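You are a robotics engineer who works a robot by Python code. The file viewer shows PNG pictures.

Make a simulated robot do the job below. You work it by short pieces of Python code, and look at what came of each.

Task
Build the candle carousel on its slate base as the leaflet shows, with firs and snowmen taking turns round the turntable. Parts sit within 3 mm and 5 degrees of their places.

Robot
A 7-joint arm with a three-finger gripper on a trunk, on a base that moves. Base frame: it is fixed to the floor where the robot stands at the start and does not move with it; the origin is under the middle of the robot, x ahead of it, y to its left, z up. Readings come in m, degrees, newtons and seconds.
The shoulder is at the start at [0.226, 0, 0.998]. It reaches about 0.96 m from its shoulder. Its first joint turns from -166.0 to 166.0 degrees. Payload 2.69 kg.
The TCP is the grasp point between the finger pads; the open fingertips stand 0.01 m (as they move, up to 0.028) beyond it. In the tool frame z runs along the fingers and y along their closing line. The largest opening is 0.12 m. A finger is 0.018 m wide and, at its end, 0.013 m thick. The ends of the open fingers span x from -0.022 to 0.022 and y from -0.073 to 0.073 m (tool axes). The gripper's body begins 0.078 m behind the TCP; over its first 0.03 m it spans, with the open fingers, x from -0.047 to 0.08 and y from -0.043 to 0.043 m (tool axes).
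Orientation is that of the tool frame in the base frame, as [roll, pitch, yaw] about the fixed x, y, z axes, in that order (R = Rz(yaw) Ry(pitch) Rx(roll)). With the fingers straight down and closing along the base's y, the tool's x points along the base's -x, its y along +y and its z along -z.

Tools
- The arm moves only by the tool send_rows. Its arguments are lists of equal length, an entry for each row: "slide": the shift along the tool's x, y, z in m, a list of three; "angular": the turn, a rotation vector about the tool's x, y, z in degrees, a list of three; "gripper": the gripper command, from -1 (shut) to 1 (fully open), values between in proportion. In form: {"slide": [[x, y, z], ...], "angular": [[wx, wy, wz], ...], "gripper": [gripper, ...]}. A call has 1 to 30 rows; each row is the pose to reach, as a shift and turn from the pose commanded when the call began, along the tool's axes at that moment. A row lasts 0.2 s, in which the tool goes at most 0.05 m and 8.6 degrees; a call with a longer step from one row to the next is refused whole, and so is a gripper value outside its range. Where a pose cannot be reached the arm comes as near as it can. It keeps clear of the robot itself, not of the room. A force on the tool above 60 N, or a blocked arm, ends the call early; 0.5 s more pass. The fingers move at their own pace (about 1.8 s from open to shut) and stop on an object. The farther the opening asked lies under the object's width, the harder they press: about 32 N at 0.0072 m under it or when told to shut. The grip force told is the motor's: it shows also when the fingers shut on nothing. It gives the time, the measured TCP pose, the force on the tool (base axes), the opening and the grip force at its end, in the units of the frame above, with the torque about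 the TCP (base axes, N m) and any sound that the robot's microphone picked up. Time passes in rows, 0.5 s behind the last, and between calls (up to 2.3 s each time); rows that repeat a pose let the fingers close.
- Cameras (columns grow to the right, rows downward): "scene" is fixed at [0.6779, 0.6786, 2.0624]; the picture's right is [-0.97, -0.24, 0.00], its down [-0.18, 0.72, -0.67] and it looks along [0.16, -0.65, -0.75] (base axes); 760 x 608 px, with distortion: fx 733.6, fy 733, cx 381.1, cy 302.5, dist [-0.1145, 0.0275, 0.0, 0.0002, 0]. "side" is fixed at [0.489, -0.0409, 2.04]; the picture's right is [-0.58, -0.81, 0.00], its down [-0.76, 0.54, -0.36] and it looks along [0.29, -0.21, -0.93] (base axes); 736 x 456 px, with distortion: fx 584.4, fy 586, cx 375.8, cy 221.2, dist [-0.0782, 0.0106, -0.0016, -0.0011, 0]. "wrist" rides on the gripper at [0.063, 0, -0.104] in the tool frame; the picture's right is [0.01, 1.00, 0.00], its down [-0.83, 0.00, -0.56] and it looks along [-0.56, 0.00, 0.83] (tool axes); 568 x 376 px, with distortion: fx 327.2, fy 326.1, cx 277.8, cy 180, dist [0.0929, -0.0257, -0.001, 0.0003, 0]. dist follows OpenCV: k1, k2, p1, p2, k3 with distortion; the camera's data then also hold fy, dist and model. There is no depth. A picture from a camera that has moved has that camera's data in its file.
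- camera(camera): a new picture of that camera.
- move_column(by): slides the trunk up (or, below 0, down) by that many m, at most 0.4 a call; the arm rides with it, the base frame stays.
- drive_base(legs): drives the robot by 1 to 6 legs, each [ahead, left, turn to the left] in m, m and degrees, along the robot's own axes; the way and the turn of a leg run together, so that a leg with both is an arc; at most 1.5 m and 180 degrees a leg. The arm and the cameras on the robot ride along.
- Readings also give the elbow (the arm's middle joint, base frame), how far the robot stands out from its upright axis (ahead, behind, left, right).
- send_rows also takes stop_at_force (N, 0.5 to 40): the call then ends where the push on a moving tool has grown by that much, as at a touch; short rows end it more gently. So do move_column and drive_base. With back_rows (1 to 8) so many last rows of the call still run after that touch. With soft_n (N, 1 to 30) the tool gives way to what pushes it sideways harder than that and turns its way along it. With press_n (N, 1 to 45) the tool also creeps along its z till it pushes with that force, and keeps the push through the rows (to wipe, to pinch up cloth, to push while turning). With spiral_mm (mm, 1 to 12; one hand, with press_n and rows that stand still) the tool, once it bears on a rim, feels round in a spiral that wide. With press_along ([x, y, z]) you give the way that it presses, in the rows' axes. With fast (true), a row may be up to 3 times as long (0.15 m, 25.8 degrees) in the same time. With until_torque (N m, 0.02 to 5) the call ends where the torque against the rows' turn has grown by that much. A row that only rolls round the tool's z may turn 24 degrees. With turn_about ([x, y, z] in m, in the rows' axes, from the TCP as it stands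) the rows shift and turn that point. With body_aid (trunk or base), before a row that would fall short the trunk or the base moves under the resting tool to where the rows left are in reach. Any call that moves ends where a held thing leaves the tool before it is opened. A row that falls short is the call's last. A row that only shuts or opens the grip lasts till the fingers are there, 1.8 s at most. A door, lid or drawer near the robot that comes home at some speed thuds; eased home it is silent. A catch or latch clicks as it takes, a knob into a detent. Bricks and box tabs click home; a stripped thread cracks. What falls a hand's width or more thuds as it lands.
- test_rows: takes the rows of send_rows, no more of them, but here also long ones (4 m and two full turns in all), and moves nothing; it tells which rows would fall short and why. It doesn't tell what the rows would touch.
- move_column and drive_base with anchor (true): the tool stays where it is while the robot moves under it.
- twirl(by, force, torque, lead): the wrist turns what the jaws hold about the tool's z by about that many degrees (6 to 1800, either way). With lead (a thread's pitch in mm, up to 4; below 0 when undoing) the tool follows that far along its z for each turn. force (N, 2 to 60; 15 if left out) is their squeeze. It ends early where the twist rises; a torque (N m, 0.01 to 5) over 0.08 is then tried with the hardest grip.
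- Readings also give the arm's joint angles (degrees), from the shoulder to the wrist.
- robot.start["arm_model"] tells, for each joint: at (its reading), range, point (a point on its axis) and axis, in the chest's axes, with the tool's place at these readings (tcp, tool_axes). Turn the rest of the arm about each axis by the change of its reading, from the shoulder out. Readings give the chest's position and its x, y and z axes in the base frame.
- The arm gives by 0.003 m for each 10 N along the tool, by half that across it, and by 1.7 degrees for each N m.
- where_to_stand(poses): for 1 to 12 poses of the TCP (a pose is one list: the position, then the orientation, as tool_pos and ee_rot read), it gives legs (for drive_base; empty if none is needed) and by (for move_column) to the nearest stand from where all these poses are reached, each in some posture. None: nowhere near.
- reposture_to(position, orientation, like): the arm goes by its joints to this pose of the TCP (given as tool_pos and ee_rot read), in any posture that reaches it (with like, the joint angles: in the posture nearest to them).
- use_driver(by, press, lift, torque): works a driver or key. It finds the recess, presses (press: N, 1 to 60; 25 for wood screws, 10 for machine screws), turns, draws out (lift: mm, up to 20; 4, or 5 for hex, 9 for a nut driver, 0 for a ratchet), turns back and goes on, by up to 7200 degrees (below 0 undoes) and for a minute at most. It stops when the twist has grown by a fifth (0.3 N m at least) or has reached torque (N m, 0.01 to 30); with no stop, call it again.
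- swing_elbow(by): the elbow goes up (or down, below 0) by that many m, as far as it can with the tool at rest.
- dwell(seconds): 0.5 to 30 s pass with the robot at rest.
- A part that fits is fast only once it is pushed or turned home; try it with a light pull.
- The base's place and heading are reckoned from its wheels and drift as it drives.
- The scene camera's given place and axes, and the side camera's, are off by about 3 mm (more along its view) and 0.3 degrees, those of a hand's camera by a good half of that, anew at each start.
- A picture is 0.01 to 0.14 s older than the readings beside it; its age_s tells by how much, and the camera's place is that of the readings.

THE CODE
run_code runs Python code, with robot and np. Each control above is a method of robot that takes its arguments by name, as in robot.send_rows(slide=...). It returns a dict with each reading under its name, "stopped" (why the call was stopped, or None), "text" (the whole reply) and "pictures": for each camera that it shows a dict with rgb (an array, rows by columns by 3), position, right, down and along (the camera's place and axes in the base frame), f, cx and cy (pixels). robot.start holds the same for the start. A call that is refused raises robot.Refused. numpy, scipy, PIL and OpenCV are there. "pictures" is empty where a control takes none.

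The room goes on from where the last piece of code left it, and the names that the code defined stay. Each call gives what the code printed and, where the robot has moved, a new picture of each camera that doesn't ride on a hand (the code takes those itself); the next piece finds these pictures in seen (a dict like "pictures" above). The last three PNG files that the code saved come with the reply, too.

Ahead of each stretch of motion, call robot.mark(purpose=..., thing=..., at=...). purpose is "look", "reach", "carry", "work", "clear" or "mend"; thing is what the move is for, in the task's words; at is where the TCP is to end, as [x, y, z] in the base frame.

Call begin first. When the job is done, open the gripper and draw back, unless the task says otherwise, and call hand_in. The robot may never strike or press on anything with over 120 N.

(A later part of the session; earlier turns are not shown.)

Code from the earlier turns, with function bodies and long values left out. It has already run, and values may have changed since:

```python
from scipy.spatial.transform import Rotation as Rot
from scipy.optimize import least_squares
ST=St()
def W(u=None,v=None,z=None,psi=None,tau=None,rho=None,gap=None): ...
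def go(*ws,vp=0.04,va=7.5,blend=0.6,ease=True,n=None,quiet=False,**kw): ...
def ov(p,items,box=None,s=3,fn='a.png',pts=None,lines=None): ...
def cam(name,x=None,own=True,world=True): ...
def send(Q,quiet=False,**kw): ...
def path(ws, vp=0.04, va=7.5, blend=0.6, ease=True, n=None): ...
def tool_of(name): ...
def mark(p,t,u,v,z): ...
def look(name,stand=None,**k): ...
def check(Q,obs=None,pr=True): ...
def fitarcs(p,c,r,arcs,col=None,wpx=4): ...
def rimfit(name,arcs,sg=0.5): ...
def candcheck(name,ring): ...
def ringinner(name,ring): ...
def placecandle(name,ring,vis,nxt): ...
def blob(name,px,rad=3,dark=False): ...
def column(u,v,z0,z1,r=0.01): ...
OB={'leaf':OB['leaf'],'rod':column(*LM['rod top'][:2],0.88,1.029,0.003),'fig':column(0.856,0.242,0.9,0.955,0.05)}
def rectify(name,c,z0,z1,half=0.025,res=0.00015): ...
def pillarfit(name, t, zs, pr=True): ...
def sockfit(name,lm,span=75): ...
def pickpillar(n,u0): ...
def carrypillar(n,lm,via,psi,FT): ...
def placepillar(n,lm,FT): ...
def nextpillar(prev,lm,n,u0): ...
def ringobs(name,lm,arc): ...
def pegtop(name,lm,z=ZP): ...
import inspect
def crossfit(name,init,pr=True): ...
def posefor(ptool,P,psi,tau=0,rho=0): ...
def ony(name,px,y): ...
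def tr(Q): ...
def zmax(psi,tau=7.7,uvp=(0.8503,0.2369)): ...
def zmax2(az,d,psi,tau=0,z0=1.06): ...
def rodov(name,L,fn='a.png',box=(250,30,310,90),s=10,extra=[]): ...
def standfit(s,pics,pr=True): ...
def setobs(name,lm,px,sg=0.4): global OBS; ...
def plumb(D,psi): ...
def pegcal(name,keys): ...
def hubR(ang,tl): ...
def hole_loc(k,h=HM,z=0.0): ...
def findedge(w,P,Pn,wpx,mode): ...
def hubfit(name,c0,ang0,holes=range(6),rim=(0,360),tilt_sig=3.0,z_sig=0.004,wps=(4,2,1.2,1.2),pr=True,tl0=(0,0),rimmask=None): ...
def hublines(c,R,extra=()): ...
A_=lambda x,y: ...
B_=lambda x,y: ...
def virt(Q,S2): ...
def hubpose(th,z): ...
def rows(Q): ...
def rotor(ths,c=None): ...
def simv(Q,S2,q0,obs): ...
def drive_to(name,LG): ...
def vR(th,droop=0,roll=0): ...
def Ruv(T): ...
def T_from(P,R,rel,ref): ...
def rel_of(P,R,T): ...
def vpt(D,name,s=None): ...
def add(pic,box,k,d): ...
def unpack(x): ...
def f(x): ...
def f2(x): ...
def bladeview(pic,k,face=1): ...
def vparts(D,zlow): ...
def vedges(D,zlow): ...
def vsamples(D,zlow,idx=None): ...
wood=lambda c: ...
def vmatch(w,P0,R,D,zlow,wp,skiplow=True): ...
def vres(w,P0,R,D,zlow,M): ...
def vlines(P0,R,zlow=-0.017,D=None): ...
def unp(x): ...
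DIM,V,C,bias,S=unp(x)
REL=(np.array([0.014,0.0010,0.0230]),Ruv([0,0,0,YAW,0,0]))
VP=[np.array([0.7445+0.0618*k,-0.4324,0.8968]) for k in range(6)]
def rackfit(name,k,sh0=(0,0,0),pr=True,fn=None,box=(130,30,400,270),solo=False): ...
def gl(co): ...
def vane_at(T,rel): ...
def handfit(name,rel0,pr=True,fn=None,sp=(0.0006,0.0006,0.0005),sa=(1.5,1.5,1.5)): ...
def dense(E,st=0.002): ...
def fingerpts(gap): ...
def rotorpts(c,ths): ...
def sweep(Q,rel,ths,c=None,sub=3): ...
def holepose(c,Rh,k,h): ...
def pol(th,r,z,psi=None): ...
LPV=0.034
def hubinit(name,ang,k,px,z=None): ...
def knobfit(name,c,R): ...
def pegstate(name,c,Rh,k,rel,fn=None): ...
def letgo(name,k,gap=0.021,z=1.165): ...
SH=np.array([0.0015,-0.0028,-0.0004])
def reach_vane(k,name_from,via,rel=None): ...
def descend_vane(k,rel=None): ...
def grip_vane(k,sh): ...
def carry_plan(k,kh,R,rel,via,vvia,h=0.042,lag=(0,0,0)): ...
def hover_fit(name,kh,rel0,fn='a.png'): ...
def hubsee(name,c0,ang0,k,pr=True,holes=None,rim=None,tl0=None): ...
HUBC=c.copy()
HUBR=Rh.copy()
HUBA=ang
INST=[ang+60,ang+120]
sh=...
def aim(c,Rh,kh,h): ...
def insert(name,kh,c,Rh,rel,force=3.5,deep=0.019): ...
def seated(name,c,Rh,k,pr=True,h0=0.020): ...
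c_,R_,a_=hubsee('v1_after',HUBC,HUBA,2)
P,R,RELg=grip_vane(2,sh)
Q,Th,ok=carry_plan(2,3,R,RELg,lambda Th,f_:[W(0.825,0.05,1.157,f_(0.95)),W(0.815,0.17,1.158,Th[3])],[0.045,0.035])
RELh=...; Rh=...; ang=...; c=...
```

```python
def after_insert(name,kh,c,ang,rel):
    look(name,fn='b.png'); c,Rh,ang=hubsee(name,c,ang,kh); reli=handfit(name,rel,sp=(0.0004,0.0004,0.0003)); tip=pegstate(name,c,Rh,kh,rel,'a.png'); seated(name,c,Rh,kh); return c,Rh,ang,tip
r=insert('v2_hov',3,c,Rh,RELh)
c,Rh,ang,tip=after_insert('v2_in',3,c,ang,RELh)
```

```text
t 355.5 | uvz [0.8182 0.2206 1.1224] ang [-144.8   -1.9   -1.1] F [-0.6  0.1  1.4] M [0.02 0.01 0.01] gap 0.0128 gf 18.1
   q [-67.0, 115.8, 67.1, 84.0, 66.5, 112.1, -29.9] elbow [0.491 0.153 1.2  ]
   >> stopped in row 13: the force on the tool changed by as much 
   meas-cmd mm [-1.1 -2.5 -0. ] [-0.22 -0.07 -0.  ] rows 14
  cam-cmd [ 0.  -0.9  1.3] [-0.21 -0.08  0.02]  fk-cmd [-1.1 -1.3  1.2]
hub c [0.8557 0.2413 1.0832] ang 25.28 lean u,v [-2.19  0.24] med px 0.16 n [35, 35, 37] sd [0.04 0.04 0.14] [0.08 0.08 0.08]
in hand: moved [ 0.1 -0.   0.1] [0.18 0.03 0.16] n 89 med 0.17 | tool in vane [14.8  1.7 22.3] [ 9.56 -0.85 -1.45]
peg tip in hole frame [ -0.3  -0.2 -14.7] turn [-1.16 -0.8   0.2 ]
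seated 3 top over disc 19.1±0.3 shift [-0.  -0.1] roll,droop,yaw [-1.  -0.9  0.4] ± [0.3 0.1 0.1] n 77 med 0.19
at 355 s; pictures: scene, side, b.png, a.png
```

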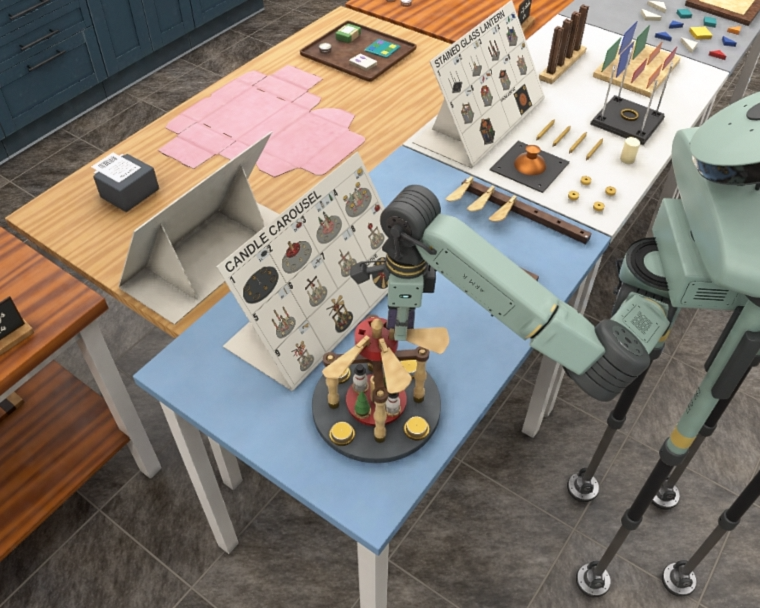

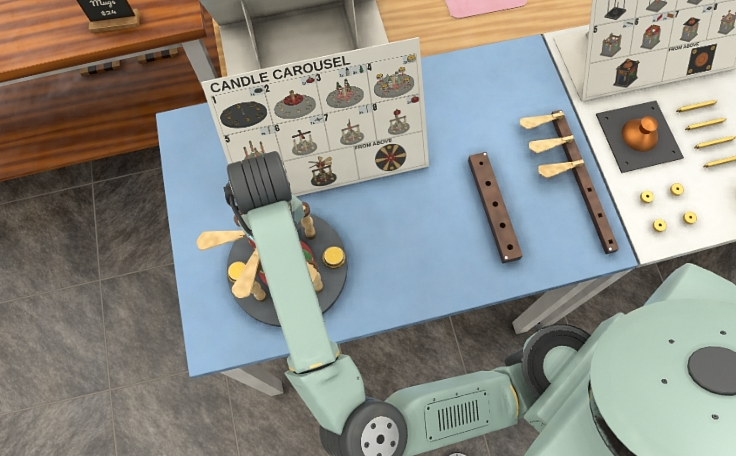

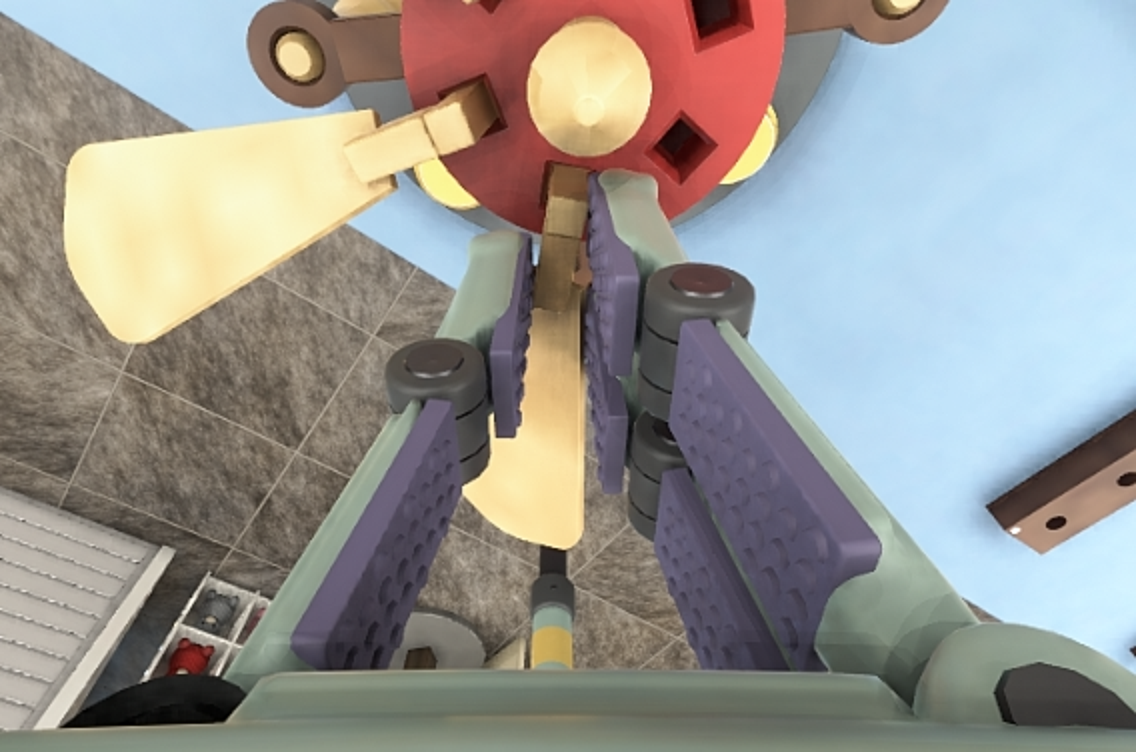

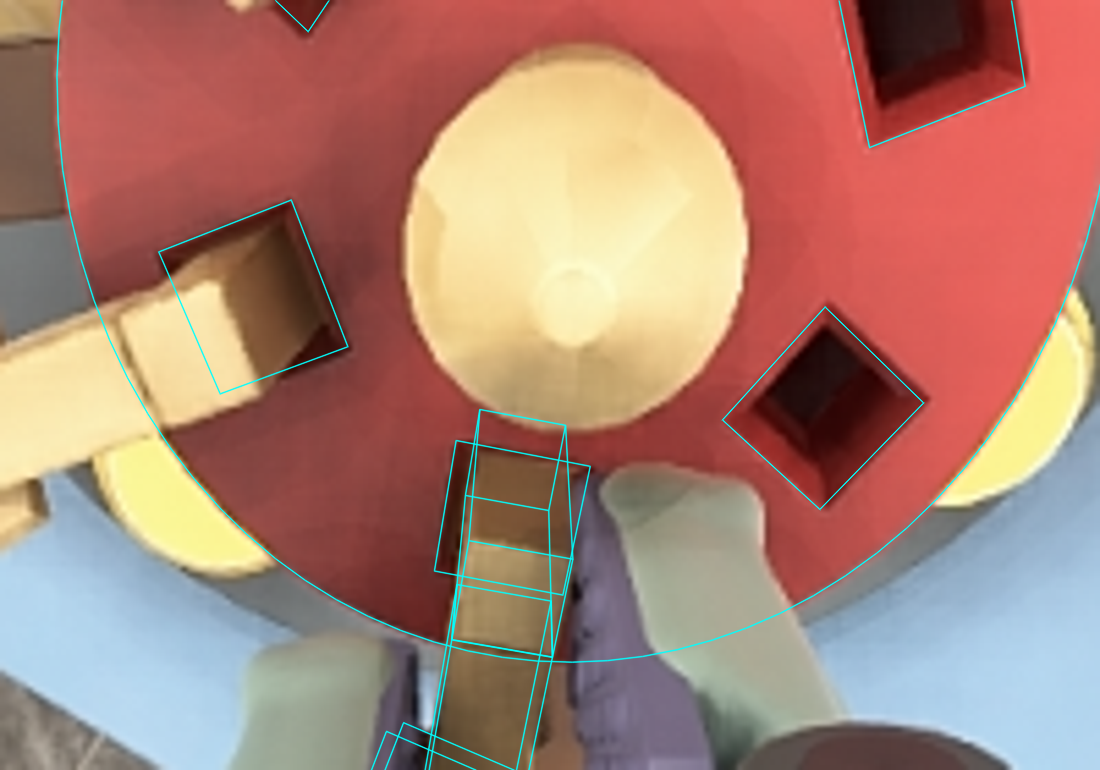

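```python
def leave(k,kh,c,ang,gap=0.021,z=1.162):
    global HUBC,HUBR,HUBA,INST
    letgo('v%d_in'%k,kh,gap,z); n_='v%d_after'%k
    look(n_,fn='c.png'); c,Rh,ang=hubsee(n_,c,ang,kh); seated(n_,c,Rh,(kh-1)%6); seated(n_,c,Rh,kh)
    HUBC=np.r_[c[:2],1.0835]; HUBR=Rh.copy(); HUBA=ang; INST=[ang+60*(j+1) for j in range(k+1)]
leave(2,3,c,ang)
if reach_vane(3,'v2_after',[W(0.825,0.15,1.162,205)]):
    P,R,sh=descend_vane(3)
```

```text
every row is in reach
t 357.3 | uvz [0.819  0.2212 1.1611] ang [-144.7   -2.    -1. ] F [-0.3  0.2  0.7] M [-0.01  0.02  0.03] gap 0.0209 gf 0.1
   q [-64.6, 119.1, 66.3, 77.6, 65.5, 115.4, -27.7] elbow [0.502 0.146 1.223]
   meas-cmd mm [-0.2 -0.9 -0.9] [ 0.09 -0.09  0.08] rows 6
  cam-cmd [1.9 0.5 0.1] [-0.01  0.    0.05]  fk-cmd [ 1.5 -0.2 -0.6]
hub c [0.856  0.2422 1.0836] ang 25.38 lean u,v [-1.98  0.87] med px 0.17 n [43, 34, 37] sd [0.06 0.05 0.25] [0.1  0.11 0.1 ]
seated 2 top over disc 19.3±0.4 shift [-0.1  0. ] roll,droop,yaw [2.1 3.1 0.6] ± [0.2 0.2 0.1] n 117 med 0.13
seated 3 top over disc 19.3±0.3 shift [-0.1  0.1] roll,droop,yaw [-1.7  2.8  0.6] ± [0.3 0.2 0.1] n 132 med 0.20
check: rows 23 clear (np.float64(0.102), 'elb', 'rotor') at [  0.888  -0.173   1.14  134.082] err 0.0000 q end [  9. 110.  84. 102.  69.  89.  -1.] margin [ 99.   3.  63.  44.  95.   0. 143.] elbow end [ 0.833 -0.062  1.159] zmin 1.159
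23 every row is in reach finger clearance 22
t 362.3 | uvz [ 0.9277 -0.4204  0.9439] ang [100.7  -2.4   0.1] F [ 0.  -0.3  0.7] M [ 0.   -0.03 -0.01] gap 0.0229 gf 0.1
   q [9.0, 107.5, 82.2, 102.6, 71.2, 91.0, -1.9] elbow [ 0.839 -0.061  1.145]
   meas-cmd mm [-2.5 -0.1 -2.1] [-0.1   0.01 -0.04] rows 23
  cam-cmd [-0.2  0.2 -0.1] [-0.11 -0.01 -0.04]  fk-cmd [-0.3  0.5 -1.3]
vane 3 [ 0.9314 -0.4345  0.8977] th,droop,roll [89.78  2.9  -0.3 ] shift [ 1.5 -1.8  0.9] sd z 0.27 n [108, 111, 88] med 0.17 | tool in vane [11.9  1.2 48.9] [10.91  0.48 -0.16]
[  0.3   0.8 -26. ] [-0.51 -0.48  0.13]
t 363.7 | uvz [ 0.9285 -0.4194  0.9184] ang [100.3  -2.9   0.1] F [0.1 0.1 0.1] M [-0.01 -0.   -0.02] gap 0.0229 gf 0.0
   q [8.6, 105.6, 84.2, 104.2, 73.3, 88.8, -2.0] elbow [ 0.843 -0.056  1.137]
   meas-cmd mm [-1.8 -0.1 -1.7] [ 0.12  0.01 -0.13] rows 5
  cam-cmd [ 0.7  0.5 -0.8] [ 0.2   0.07 -0.04]  fk-cmd [-0.3  0.2 -0.8]
vane 3 [ 0.9325 -0.4337  0.897 ] th,droop,roll [90.47  2.7  -0.33] shift [ 2.4 -0.9  0.2] sd z 0.29 n [94, 112, 42] med 0.17 | tool in vane [13.8  1.2 23. ] [ 9.91 -0.12  0.05]
at 364 s; pictures: scene, side, c.png, b.png, a.png
```

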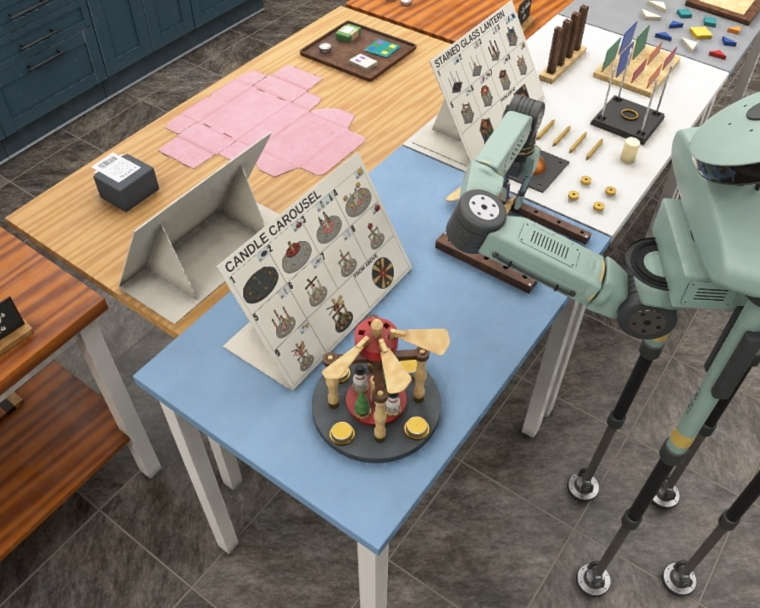

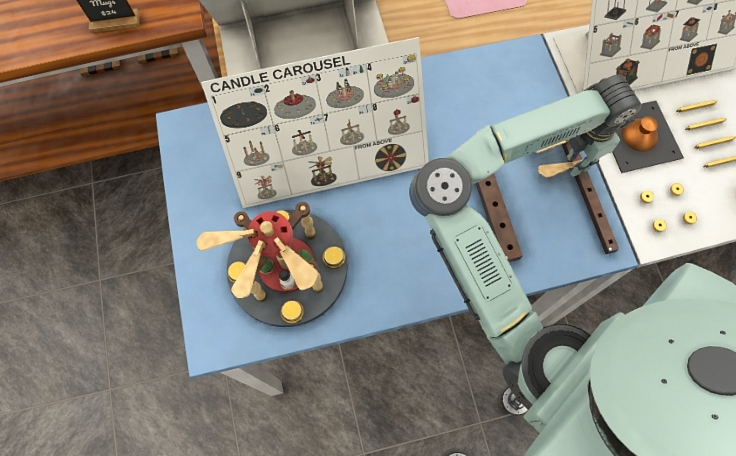

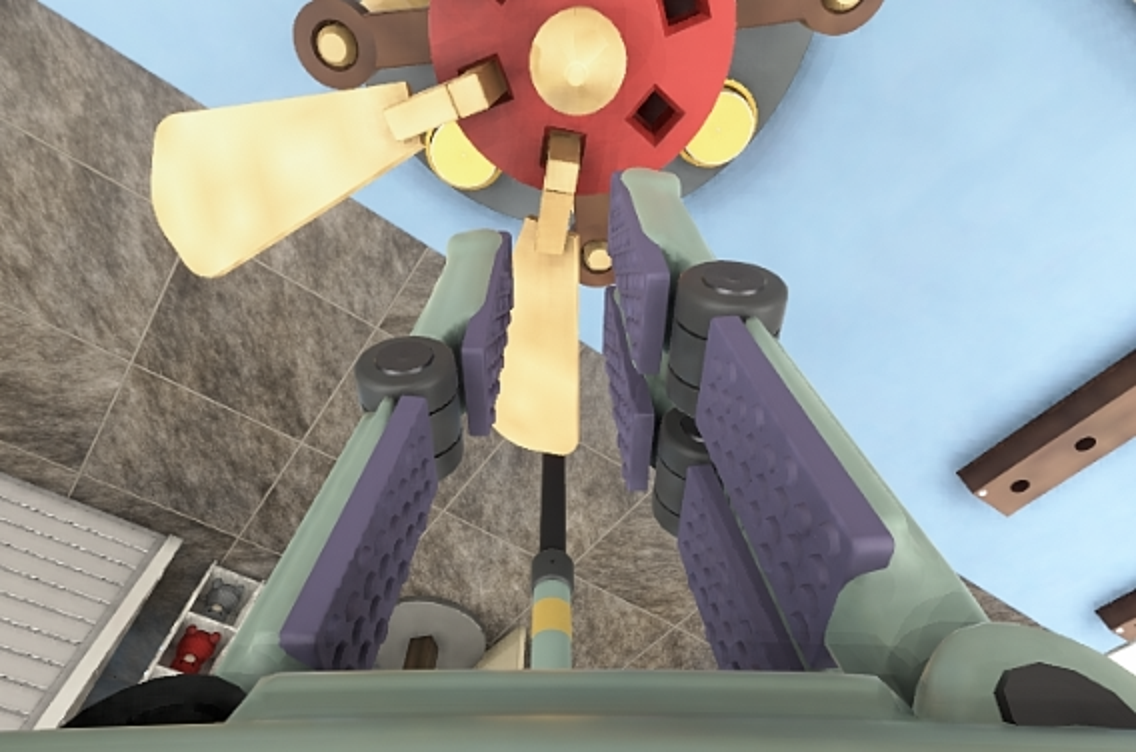

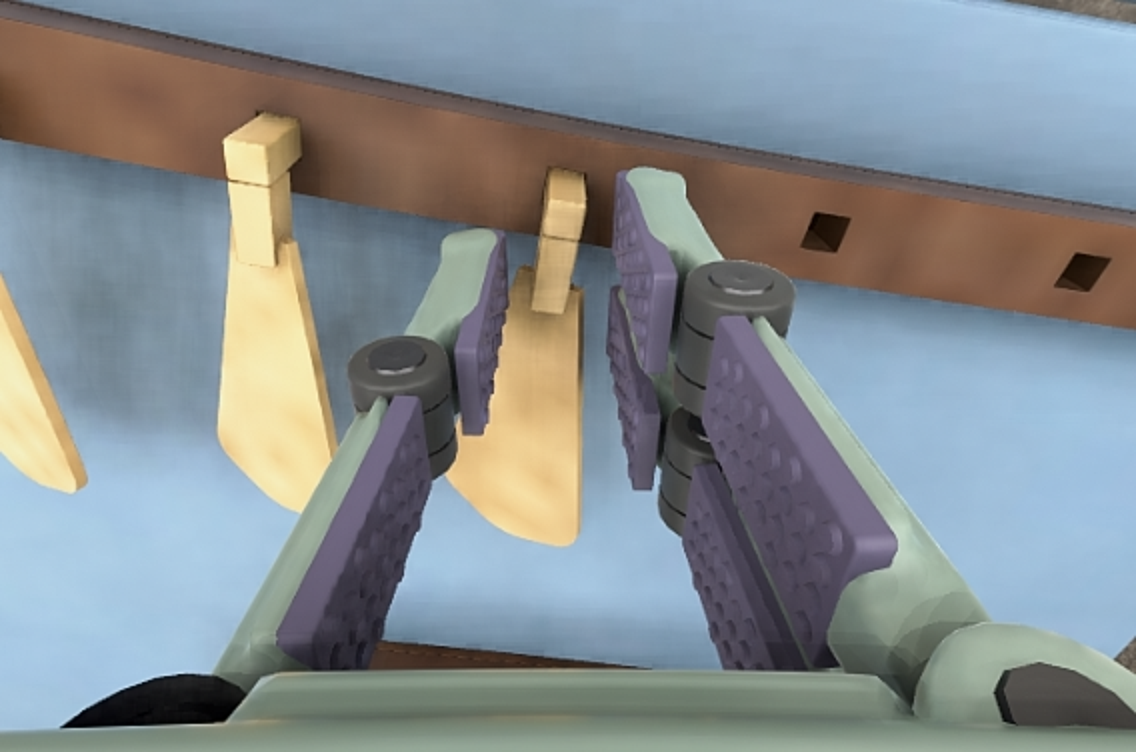

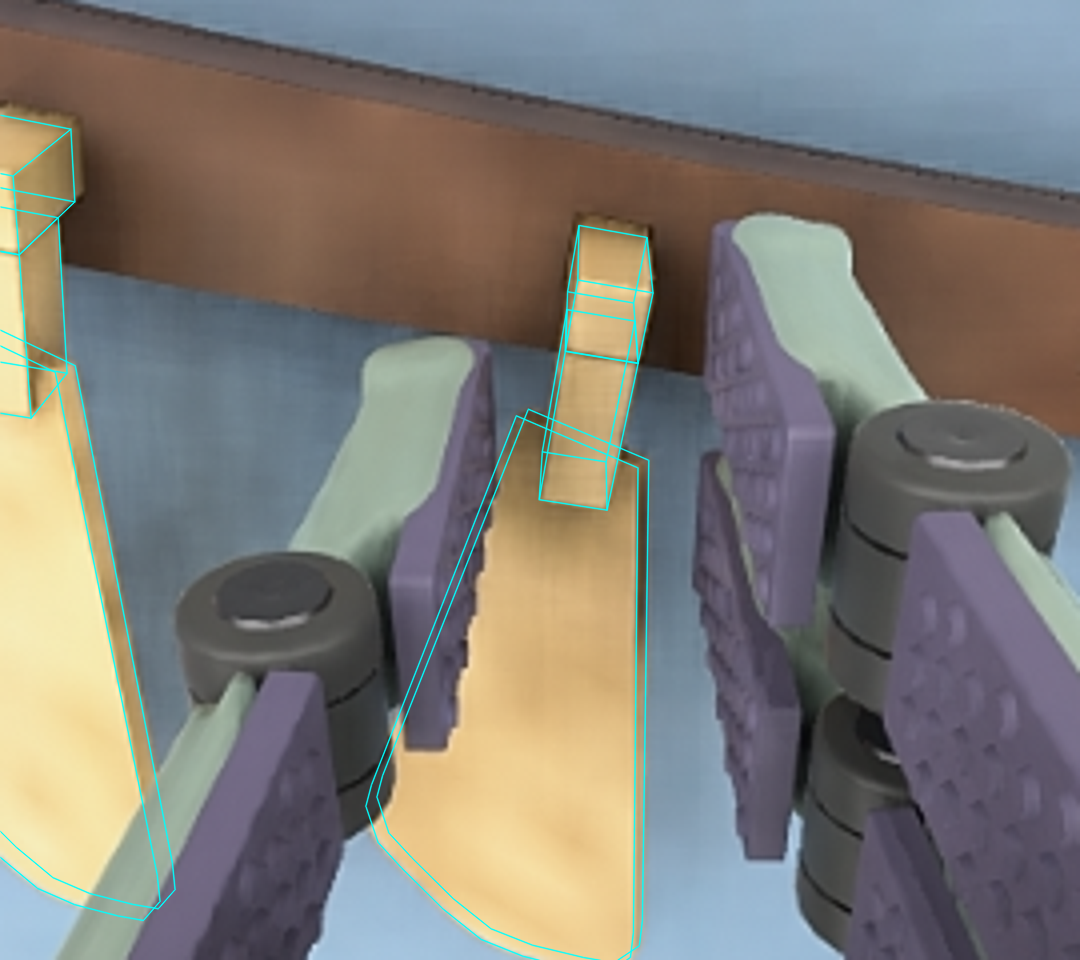

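```python
def aim(c,Rh,kh,h):
    Pg,Rg=holepose(c,Rh,kh,0); th,dr,ro=Rot.from_matrix(Rg).as_euler('ZYX',degrees=True); Rv=vR(th,1.0,0.5*ro)
    d=h-LPV; tipP=Pg+(Rg[:,2]*d if d>-0.004 else Rg[:,2]*-0.004+Rv[:,2]*(d+0.004))
    return tipP+Rv[:,2]*LPV,Rv
def carry_plan(k,kh,R,rel,via,vvia,h=0.042,fr=(0.12,0.48),va=8):
    ST.cmd=tool_of('v%d_grip'%k); th=HUBA+60*kh
    Th=T_from(*aim(HUBC,HUBR,kh,h),rel,[0,0,0,th+10,0,0])
    up=ST.cmd[:3]+R[:,2]*0.026; f_=lambda a:ST.cmd[3]+(Th[3]-ST.cmd[3])*a
    ws=[W(*up),W(up[0]*0.85+0.84*0.15,-0.385,1.04,f_(fr[0])),W(up[0]*0.45+0.84*0.55,-0.23,1.145,f_(fr[1]),0,0)]+via(Th,f_)+[W(*Th[:2],Th[2]+0.007,*Th[3:]),W(*Th[:3])]
    Q=path(ws,vp=[0.010,0.036,0.044]+vvia+[0.012,0.007],va=va,blend=0.55)
    print('max turn per row',np.abs(np.diff(Q[:,3])).max().round(2))
    s_=tr(Q); OB['rotor']=rotor(INST); cl,er=check(Q,{k_:OB[k_] for k_ in('leaf','cross','rotor')}); sw=sweep(Q,rel,INST); print(len(Q),s_,sw); print(Th.round(4))
    return Q,Th,(cl>0.04 and s_.startswith('every') and min(min(v) for v in sw.values())>=5 and np.abs(np.diff(Q[:,3])).max()<8.5)
P,R,RELg=grip_vane(3,sh)
Q,Th,ok=carry_plan(3,4,R,RELg,lambda Th,f_:[W(0.862,0.05,1.157,f_(0.80)),W(0.855,0.175,1.158,f_(0.97))],[0.045,0.035],fr=(0.17,0.42),va=8.2)
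if ok and len(Q)<=30:
    mark('carry','vane',*Th[:2],1.126); send(Q); p=look('v3_hov',fn='b.png'); c,Rh,ang,RELh,tip=hover_fit('v3_hov',4,RELg)
    Sv=seated('v3_hov',c,Rh,3)
    ov(cam('v3_hov'),[],box=(45,0,385,160),s=4,fn='a.png',lines=hublines(c,Rh)+vlines(*Sv,-0.02)+vlines(*vane_at(tool_of('v3_hov'),RELh),-LPV))
```

```text
t 364.8 | uvz [ 0.9285 -0.4194  0.9183] ang [100.3  -2.9   0.1] F [-0.2 -0.6 -0.8] M [-0.02 -0.01  0.03] gap 0.0128 gf 18.7
   q [8.6, 105.6, 84.3, 104.2, 73.3, 88.8, -2.1] elbow [ 0.841 -0.06   1.134]
   >> mean force: [-0.24, 0.13, 0.04]
   meas-cmd mm [-2.6 -0.6 -1. ] [-0.08 -0.06 -0.09] rows 1
  cam-cmd [-0.   0.1 -0. ] [ 0.01 -0.   -0.  ]  fk-cmd [-1.   0.1 -0.7]
vane 3 [ 0.9322 -0.4337  0.8971] th,droop,roll [90.57  2.31 -1.26] shift [ 2.4 -0.9  0.3] sd z 0.26 n [88, 126, 42] med 0.16 | tool in vane [14.1  0.5 22.8] [ 9.83 -0.35  1.04]
max turn per row 7.88
check: rows 29 clear (np.float64(0.091), 'hand', 'rotor') at [  0.852   0.201   1.148 275.206] err 0.0000 q end [-62. 123.  72.  78.  60. 109. -89.] margin [102.   0.  63.  44.  91.   4.  83.] elbow end [0.518 0.135 1.238] zmin 1.136
29 every row is in reach {17: (225, 239), 18: (196, 208), 19: (168, 174), 20: (142, 139), 21: (113, 106), 22: (82, 72), 23: (57, 41), 24: (39, 19), 25: (25, 14), 26: (16, 12), 27: (12, 9), 28: (10, 6)}
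[  0.8519   0.2014   1.1484 275.2056  -1.1635   2.2163]
t 370.9 | uvz [0.8499 0.1998 1.1477] ang [-84.7  -1.1   2.1] F [ 0.4  0.3 -0.1] M [ 0.01  0.01 -0.02] gap 0.0128 gf 18.3
   q [-61.8, 119.0, 68.1, 79.3, 64.1, 112.1, -91.7] elbow [0.523 0.147 1.222]
   meas-cmd mm [-2.  -1.6 -0.7] [ 0.1   0.06 -0.12] rows 29
  cam-cmd [-1.8 -0.8 -0.4] [ 0.03  0.15 -0.04]  fk-cmd [-0.9 -0.8 -0.9]
hub c [0.8545 0.242  1.0829] ang 25.50 lean u,v [-1.64  0.91] med px 0.18 n [39, 35, 37] sd [0.04 0.06 0.18] [0.11 0.09 0.1 ]
in hand: moved [ 0.1  0.1 -0. ] [ 0.1  -0.16 -0.13] n 91 med 0.18 | tool in vane [14.1  0.4 22.8] [ 9.96 -0.53  0.97]
peg tip in hole frame [ 0.8 -0.3  8.1] turn [-0.65  1.54 -0.19]
seated 3 top over disc 19.1±0.4 shift [-0.1  0. ] roll,droop,yaw [-1.7  3.1  0.5] ± [0.2 0.2 0.1] n 120 med 0.16
at 371 s; pictures: scene, side, c.png, b.png, a.png
```

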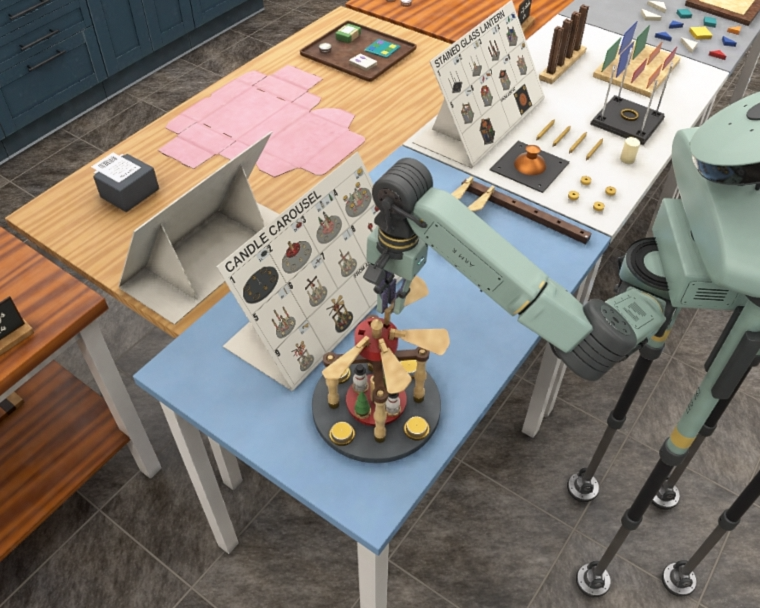

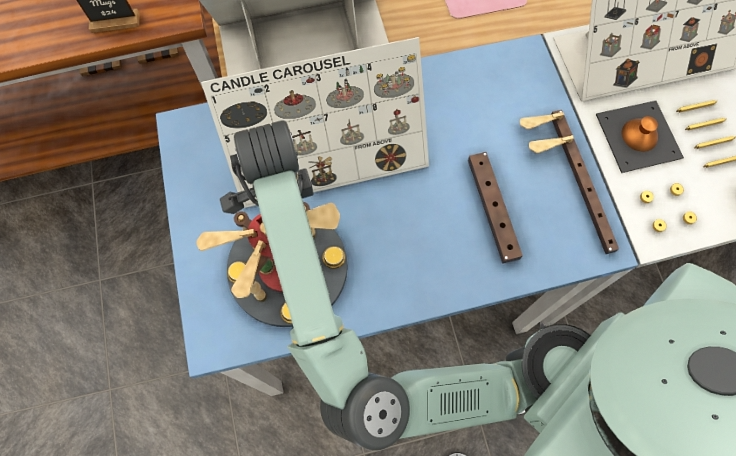

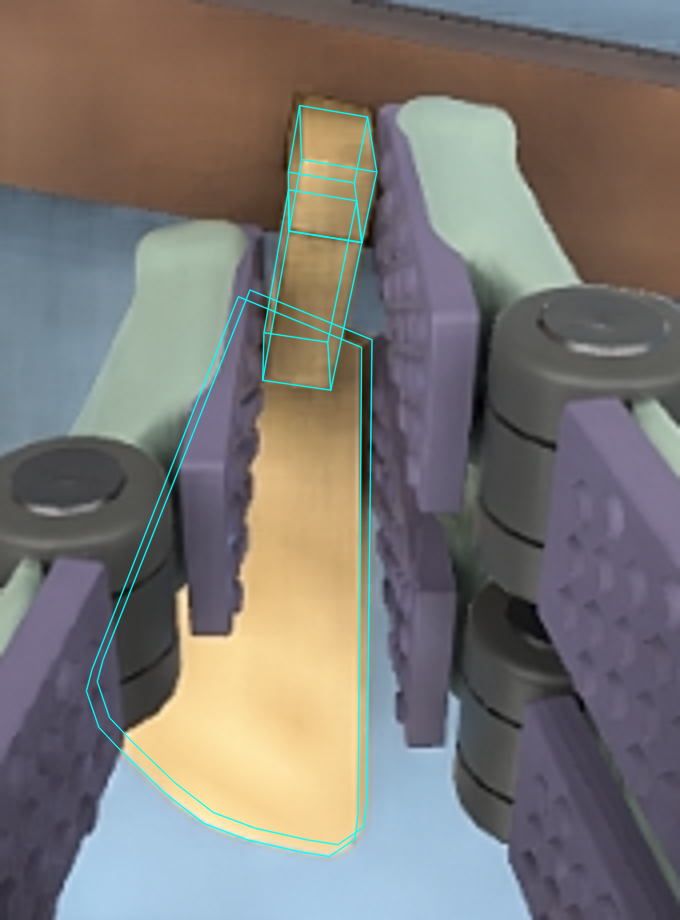

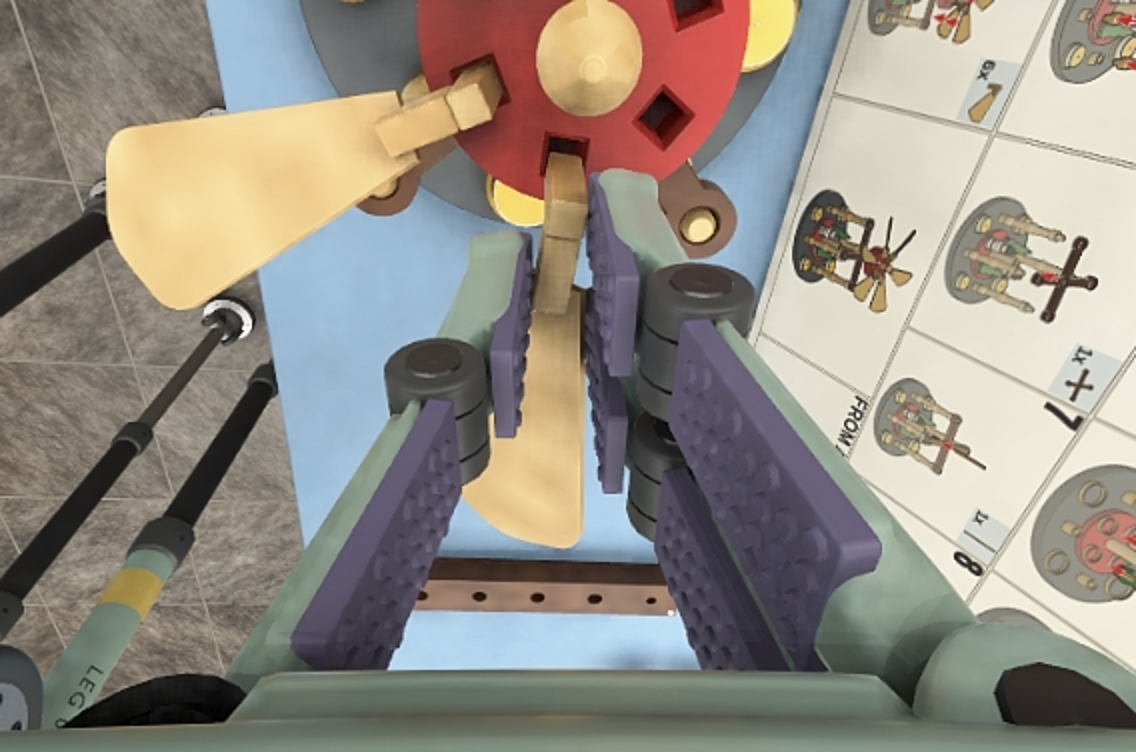

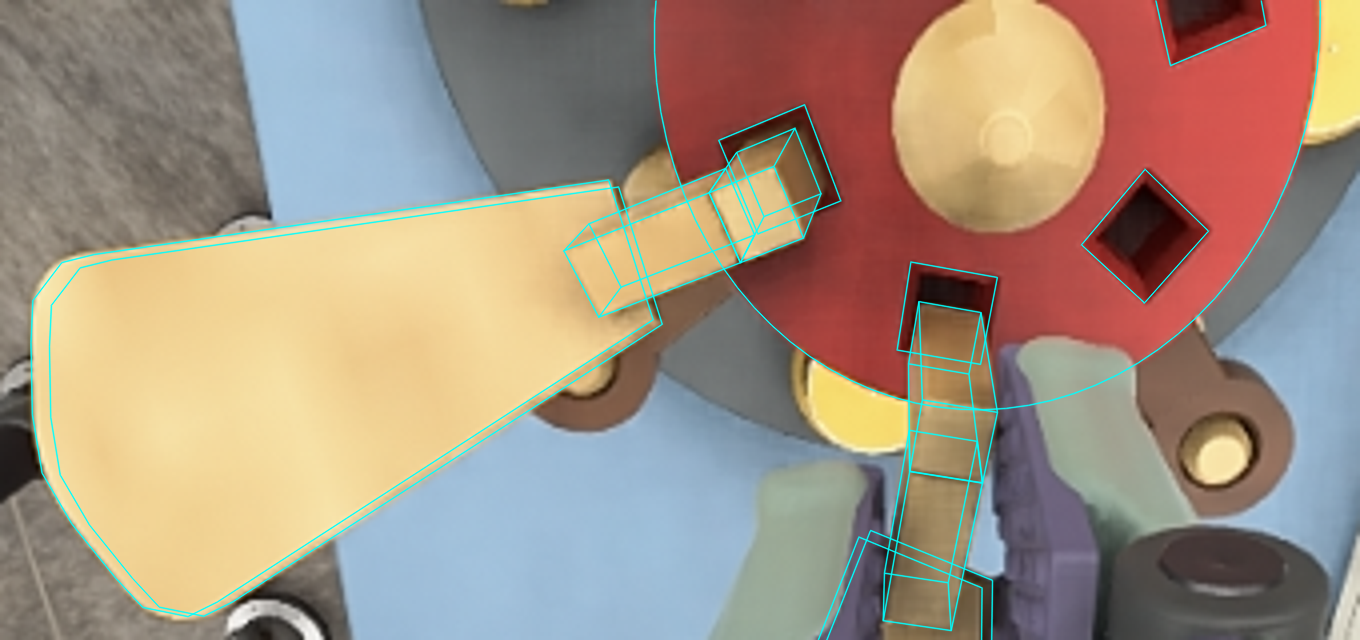

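```python
r=insert('v3_hov',4,c,Rh,RELh)
c,Rh,ang,tip=after_insert('v3_in',4,c,ang,RELh)
```

```text
t 374.4 | uvz [0.8515 0.2011 1.125 ] ang [-84.8  -1.4   1.9] F [-0.2  0.2  0.2] M [ 0.02  0.01 -0.02] gap 0.0128 gf 18.1
   q [-62.8, 117.3, 69.1, 82.8, 65.0, 110.0, -92.8] elbow [0.519 0.154 1.212]
   >> stopped in row 14: the force on the tool changed by as much 
   meas-cmd mm [ 0.4 -0.1  0. ] [-0.18 -0.12 -0.12] rows 14
  cam-cmd [ 0.5 -0.3 -0.4] [-0.31 -0.17 -0.15]  fk-cmd [ 0.4  0.1 -1.2]
hub c [0.8552 0.2412 1.0833] ang 25.18 lean u,v [-1.41 -0.86] med px 0.14 n [31, 35, 37] sd [0.03 0.05 0.13] [0.09 0.08 0.08]
in hand: moved [-0.7 -0.2  1.5] [-0.07  0.61  0.1 ] n 78 med 0.17 | tool in vane [14.5  0.6 21.3] [9.8  0.18 0.97]
peg tip in hole frame [ -0.5  -0.2 -14.8] turn [-0.66  0.17 -0.01]
seated 4 top over disc 18.6±0.3 shift [-0.  -0.1] roll,droop,yaw [-0.6 -0.1  0.1] ± [0.3 0.1 0.1] n 72 med 0.17
at 374 s; pictures: scene, side, b.png, a.png
```

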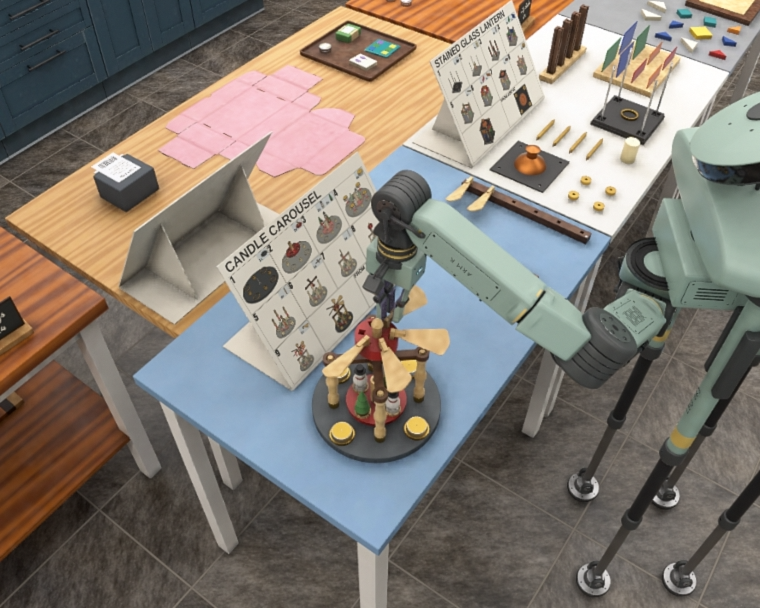

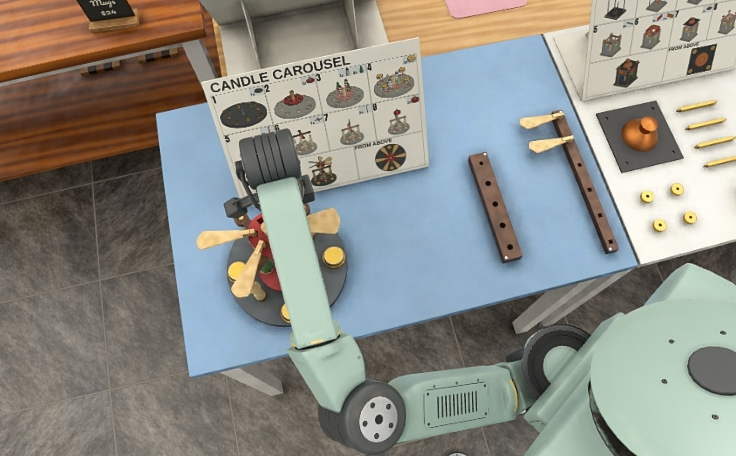

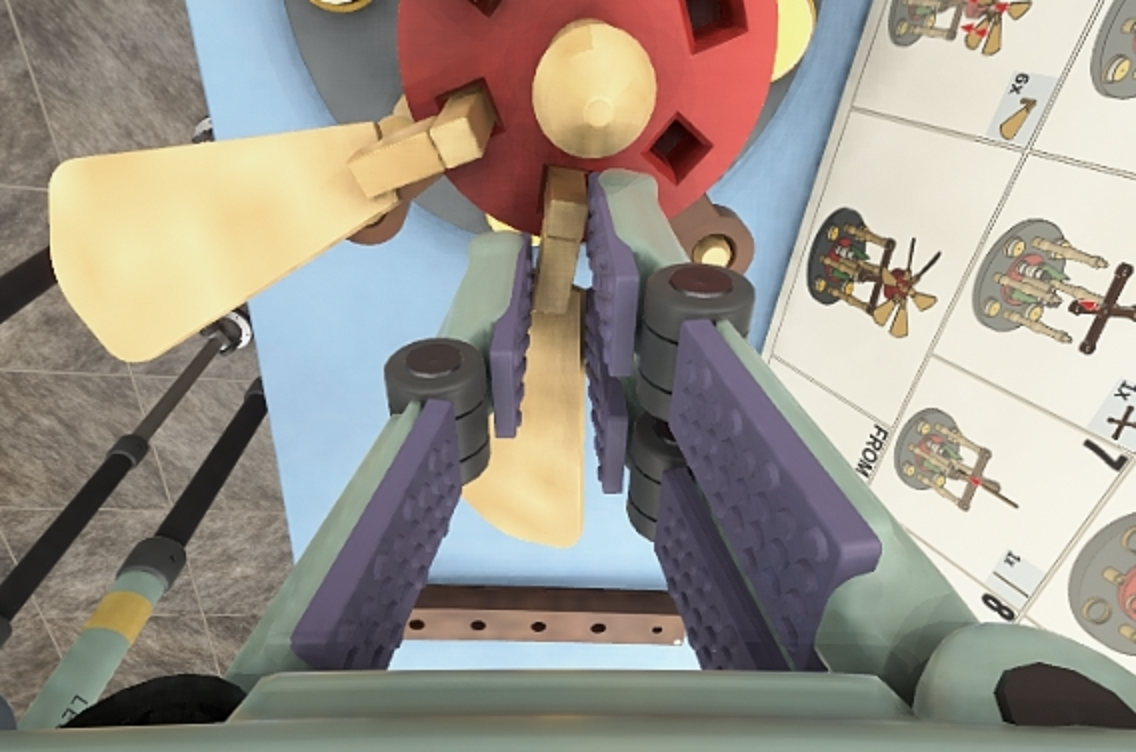

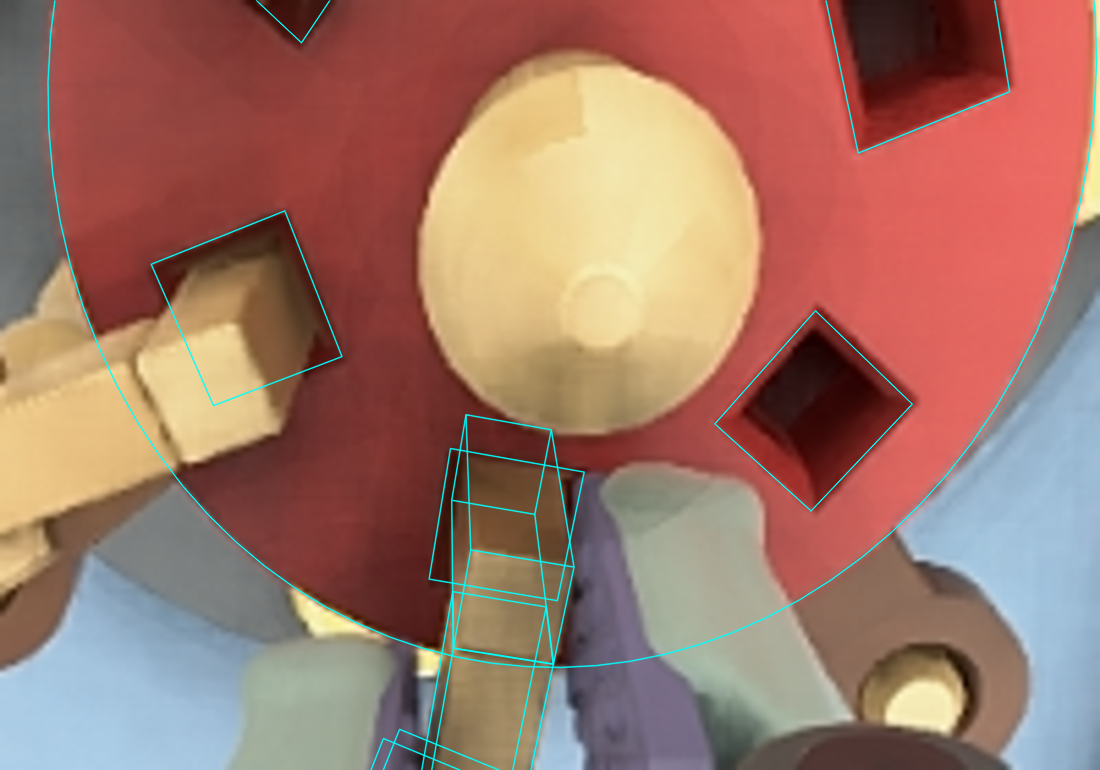

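```python
def reach_vane(k,name_from,via,rel=None,frac=0.3):
    rel=rel or REL
    ST.cmd=tool_of(name_from)
    Tg=T_from(VP[k]+SH,vR(90.4,2.5,-0.3),rel,[0,0,0,100,0,0]); f_=lambda a:Tg[3]+(ST.cmd[3]-Tg[3])*a
    ws=via(f_)+[W(Tg[0]*0.7+0.84*0.3,-0.25,1.135,f_(frac),0,0,0.023),W(*Tg[:2]+[0,0.02],1.0,f_(0.03),*Tg[4:]),W(*Tg[:2],0.966,*Tg[3:]),W(*Tg[:2],0.946)]
    Q=path(ws,vp=[0.035]+[0.045]*(len(ws)-4)+[0.042,0.026,0.013],va=8.2,blend=0.6)
    s_=tr(Q); OB['rotor']=rotor(INST); cl,er=check(Q,{k_:OB[k_] for k_ in('leaf','cross','rotor')}); sw=sweep(Q,None,INST); m=min(v[0] for v in sw.values()); print(len(Q),s_,'finger clearance',m,'turn',np.abs(np.diff(Q[:,3])).max().round(2))
    return Q,Tg,(cl>0.04 and s_.startswith('every') and m>=7 and np.abs(np.diff(Q[:,3])).max()<8.5)
leave(3,4,c,ang)
SH=np.array([0.002,-0.0012,0.0003])
Q,Tg,ok=reach_vane(4,'v3_after',lambda f_:[W(0.86,0.13,1.162,f_(0.90))])
if ok and len(Q)<=30:
    mark('reach','vane',*Tg[:3]); send(Q); look('v4_pre',fn='b.png'); P,R,sh=descend_vane(4)
```

```text
every row is in reach
t 376.3 | uvz [0.8495 0.2006 1.1603] ang [-84.8  -1.4   1.9] F [-0.2  0.5  0.8] M [ 0.02  0.02 -0.01] gap 0.0206 gf 0.1
   q [-61.1, 120.4, 68.2, 77.1, 63.8, 113.3, -90.5] elbow [0.525 0.142 1.229]
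   meas-cmd mm [-2.2 -0.3 -1.7] [0.13 0.05 0.04] rows 6
  cam-cmd [-2.2  1.  -1.6] [ 0.1  -0.01 -0.01]  fk-cmd [-1.3  0.7 -1.7]
hub c [0.8538 0.2409 1.0829] ang 25.36 lean u,v [-1.82 -0.44] med px 0.18 n [48, 36, 37] sd [0.04 0.05 0.19] [0.11 0.1  0.1 ]
seated 3 top over disc 19.4±0.4 shift [-0.1  0. ] roll,droop,yaw [-1.6  3.1  0.6] ± [0.2 0.2 0.1] n 122 med 0.17
seated 4 top over disc 19.1±0.3 shift [-0.1 -0.1] roll,droop,yaw [-0.   2.8  0.6] ± [0.3 0.2 0.1] n 104 med 0.08
check: rows 26 clear (np.float64(0.079), 'elb', 'rotor') at [  0.92   -0.135   1.143 184.769] err 0.0000 q end [ 13. 100.  79.  90.  79.  99.   6.] margin [104.   4.  68.  51.  85.   2.  83.] elbow end [ 0.854 -0.082  1.105] zmin 1.105
26 every row is in reach finger clearance 21 turn 7.9
t 381.9 | uvz [ 0.9963 -0.4186  0.9478] ang [101.1  -2.7  -0. ] F [-0.2 -0.1  0.7] M [ 0.02 -0.02 -0.03] gap 0.0228 gf 0.0
   q [13.5, 100.2, 78.7, 89.6, 79.4, 98.5, 6.0] elbow [ 0.856 -0.082  1.107]
   meas-cmd mm [3.8 0.1 1.8] [ 0.3  -0.19 -0.16] rows 26
  cam-cmd [3.5 0.1 2.5] [ 0.28 -0.22 -0.15]  fk-cmd [ 3.5 -1.8  0.4]
vane 4 [ 0.9924 -0.4332  0.8982] th,droop,roll [90.45  2.59 -0.23] shift [ 0.7 -0.6  1.4] sd z 0.34 n [120, 105] med 0.10 | tool in vane [12.4 -4.  50.9] [10.63 -0.15 -0.25]
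[ -4.9   0.3 -28. ] [-0.23  0.14  0.24]
t 383.4 | uvz [ 0.9915 -0.4189  0.9203] ang [100.7  -2.2   0.1] F [-0.8  0.3  0.4] M [ 0.01  0.   -0.03] gap 0.0228 gf 0.0
   q [13.0, 98.4, 80.7, 91.7, 80.9, 96.8, 5.5] elbow [ 0.859 -0.085  1.097]
   meas-cmd mm [ 0.4 -0.7 -0.4] [-0.15  0.39 -0.15] rows 6
  cam-cmd [ 1.6 -1.4 -1. ] [-0.24  0.37 -0.08]  fk-cmd [ 0.9 -1.5 -1.5]
vane 4 [ 0.9938 -0.4339  0.8963] th,droop,roll [90.49  2.55 -0.31] shift [ 2.  -1.3 -0.5] sd z 0.30 n [101, 113] med 0.15 | tool in vane [13.2  0.8 24.1] [10.12  0.34  0.02]
at 383 s; pictures: scene, side, c.png, b.png, a.png
```

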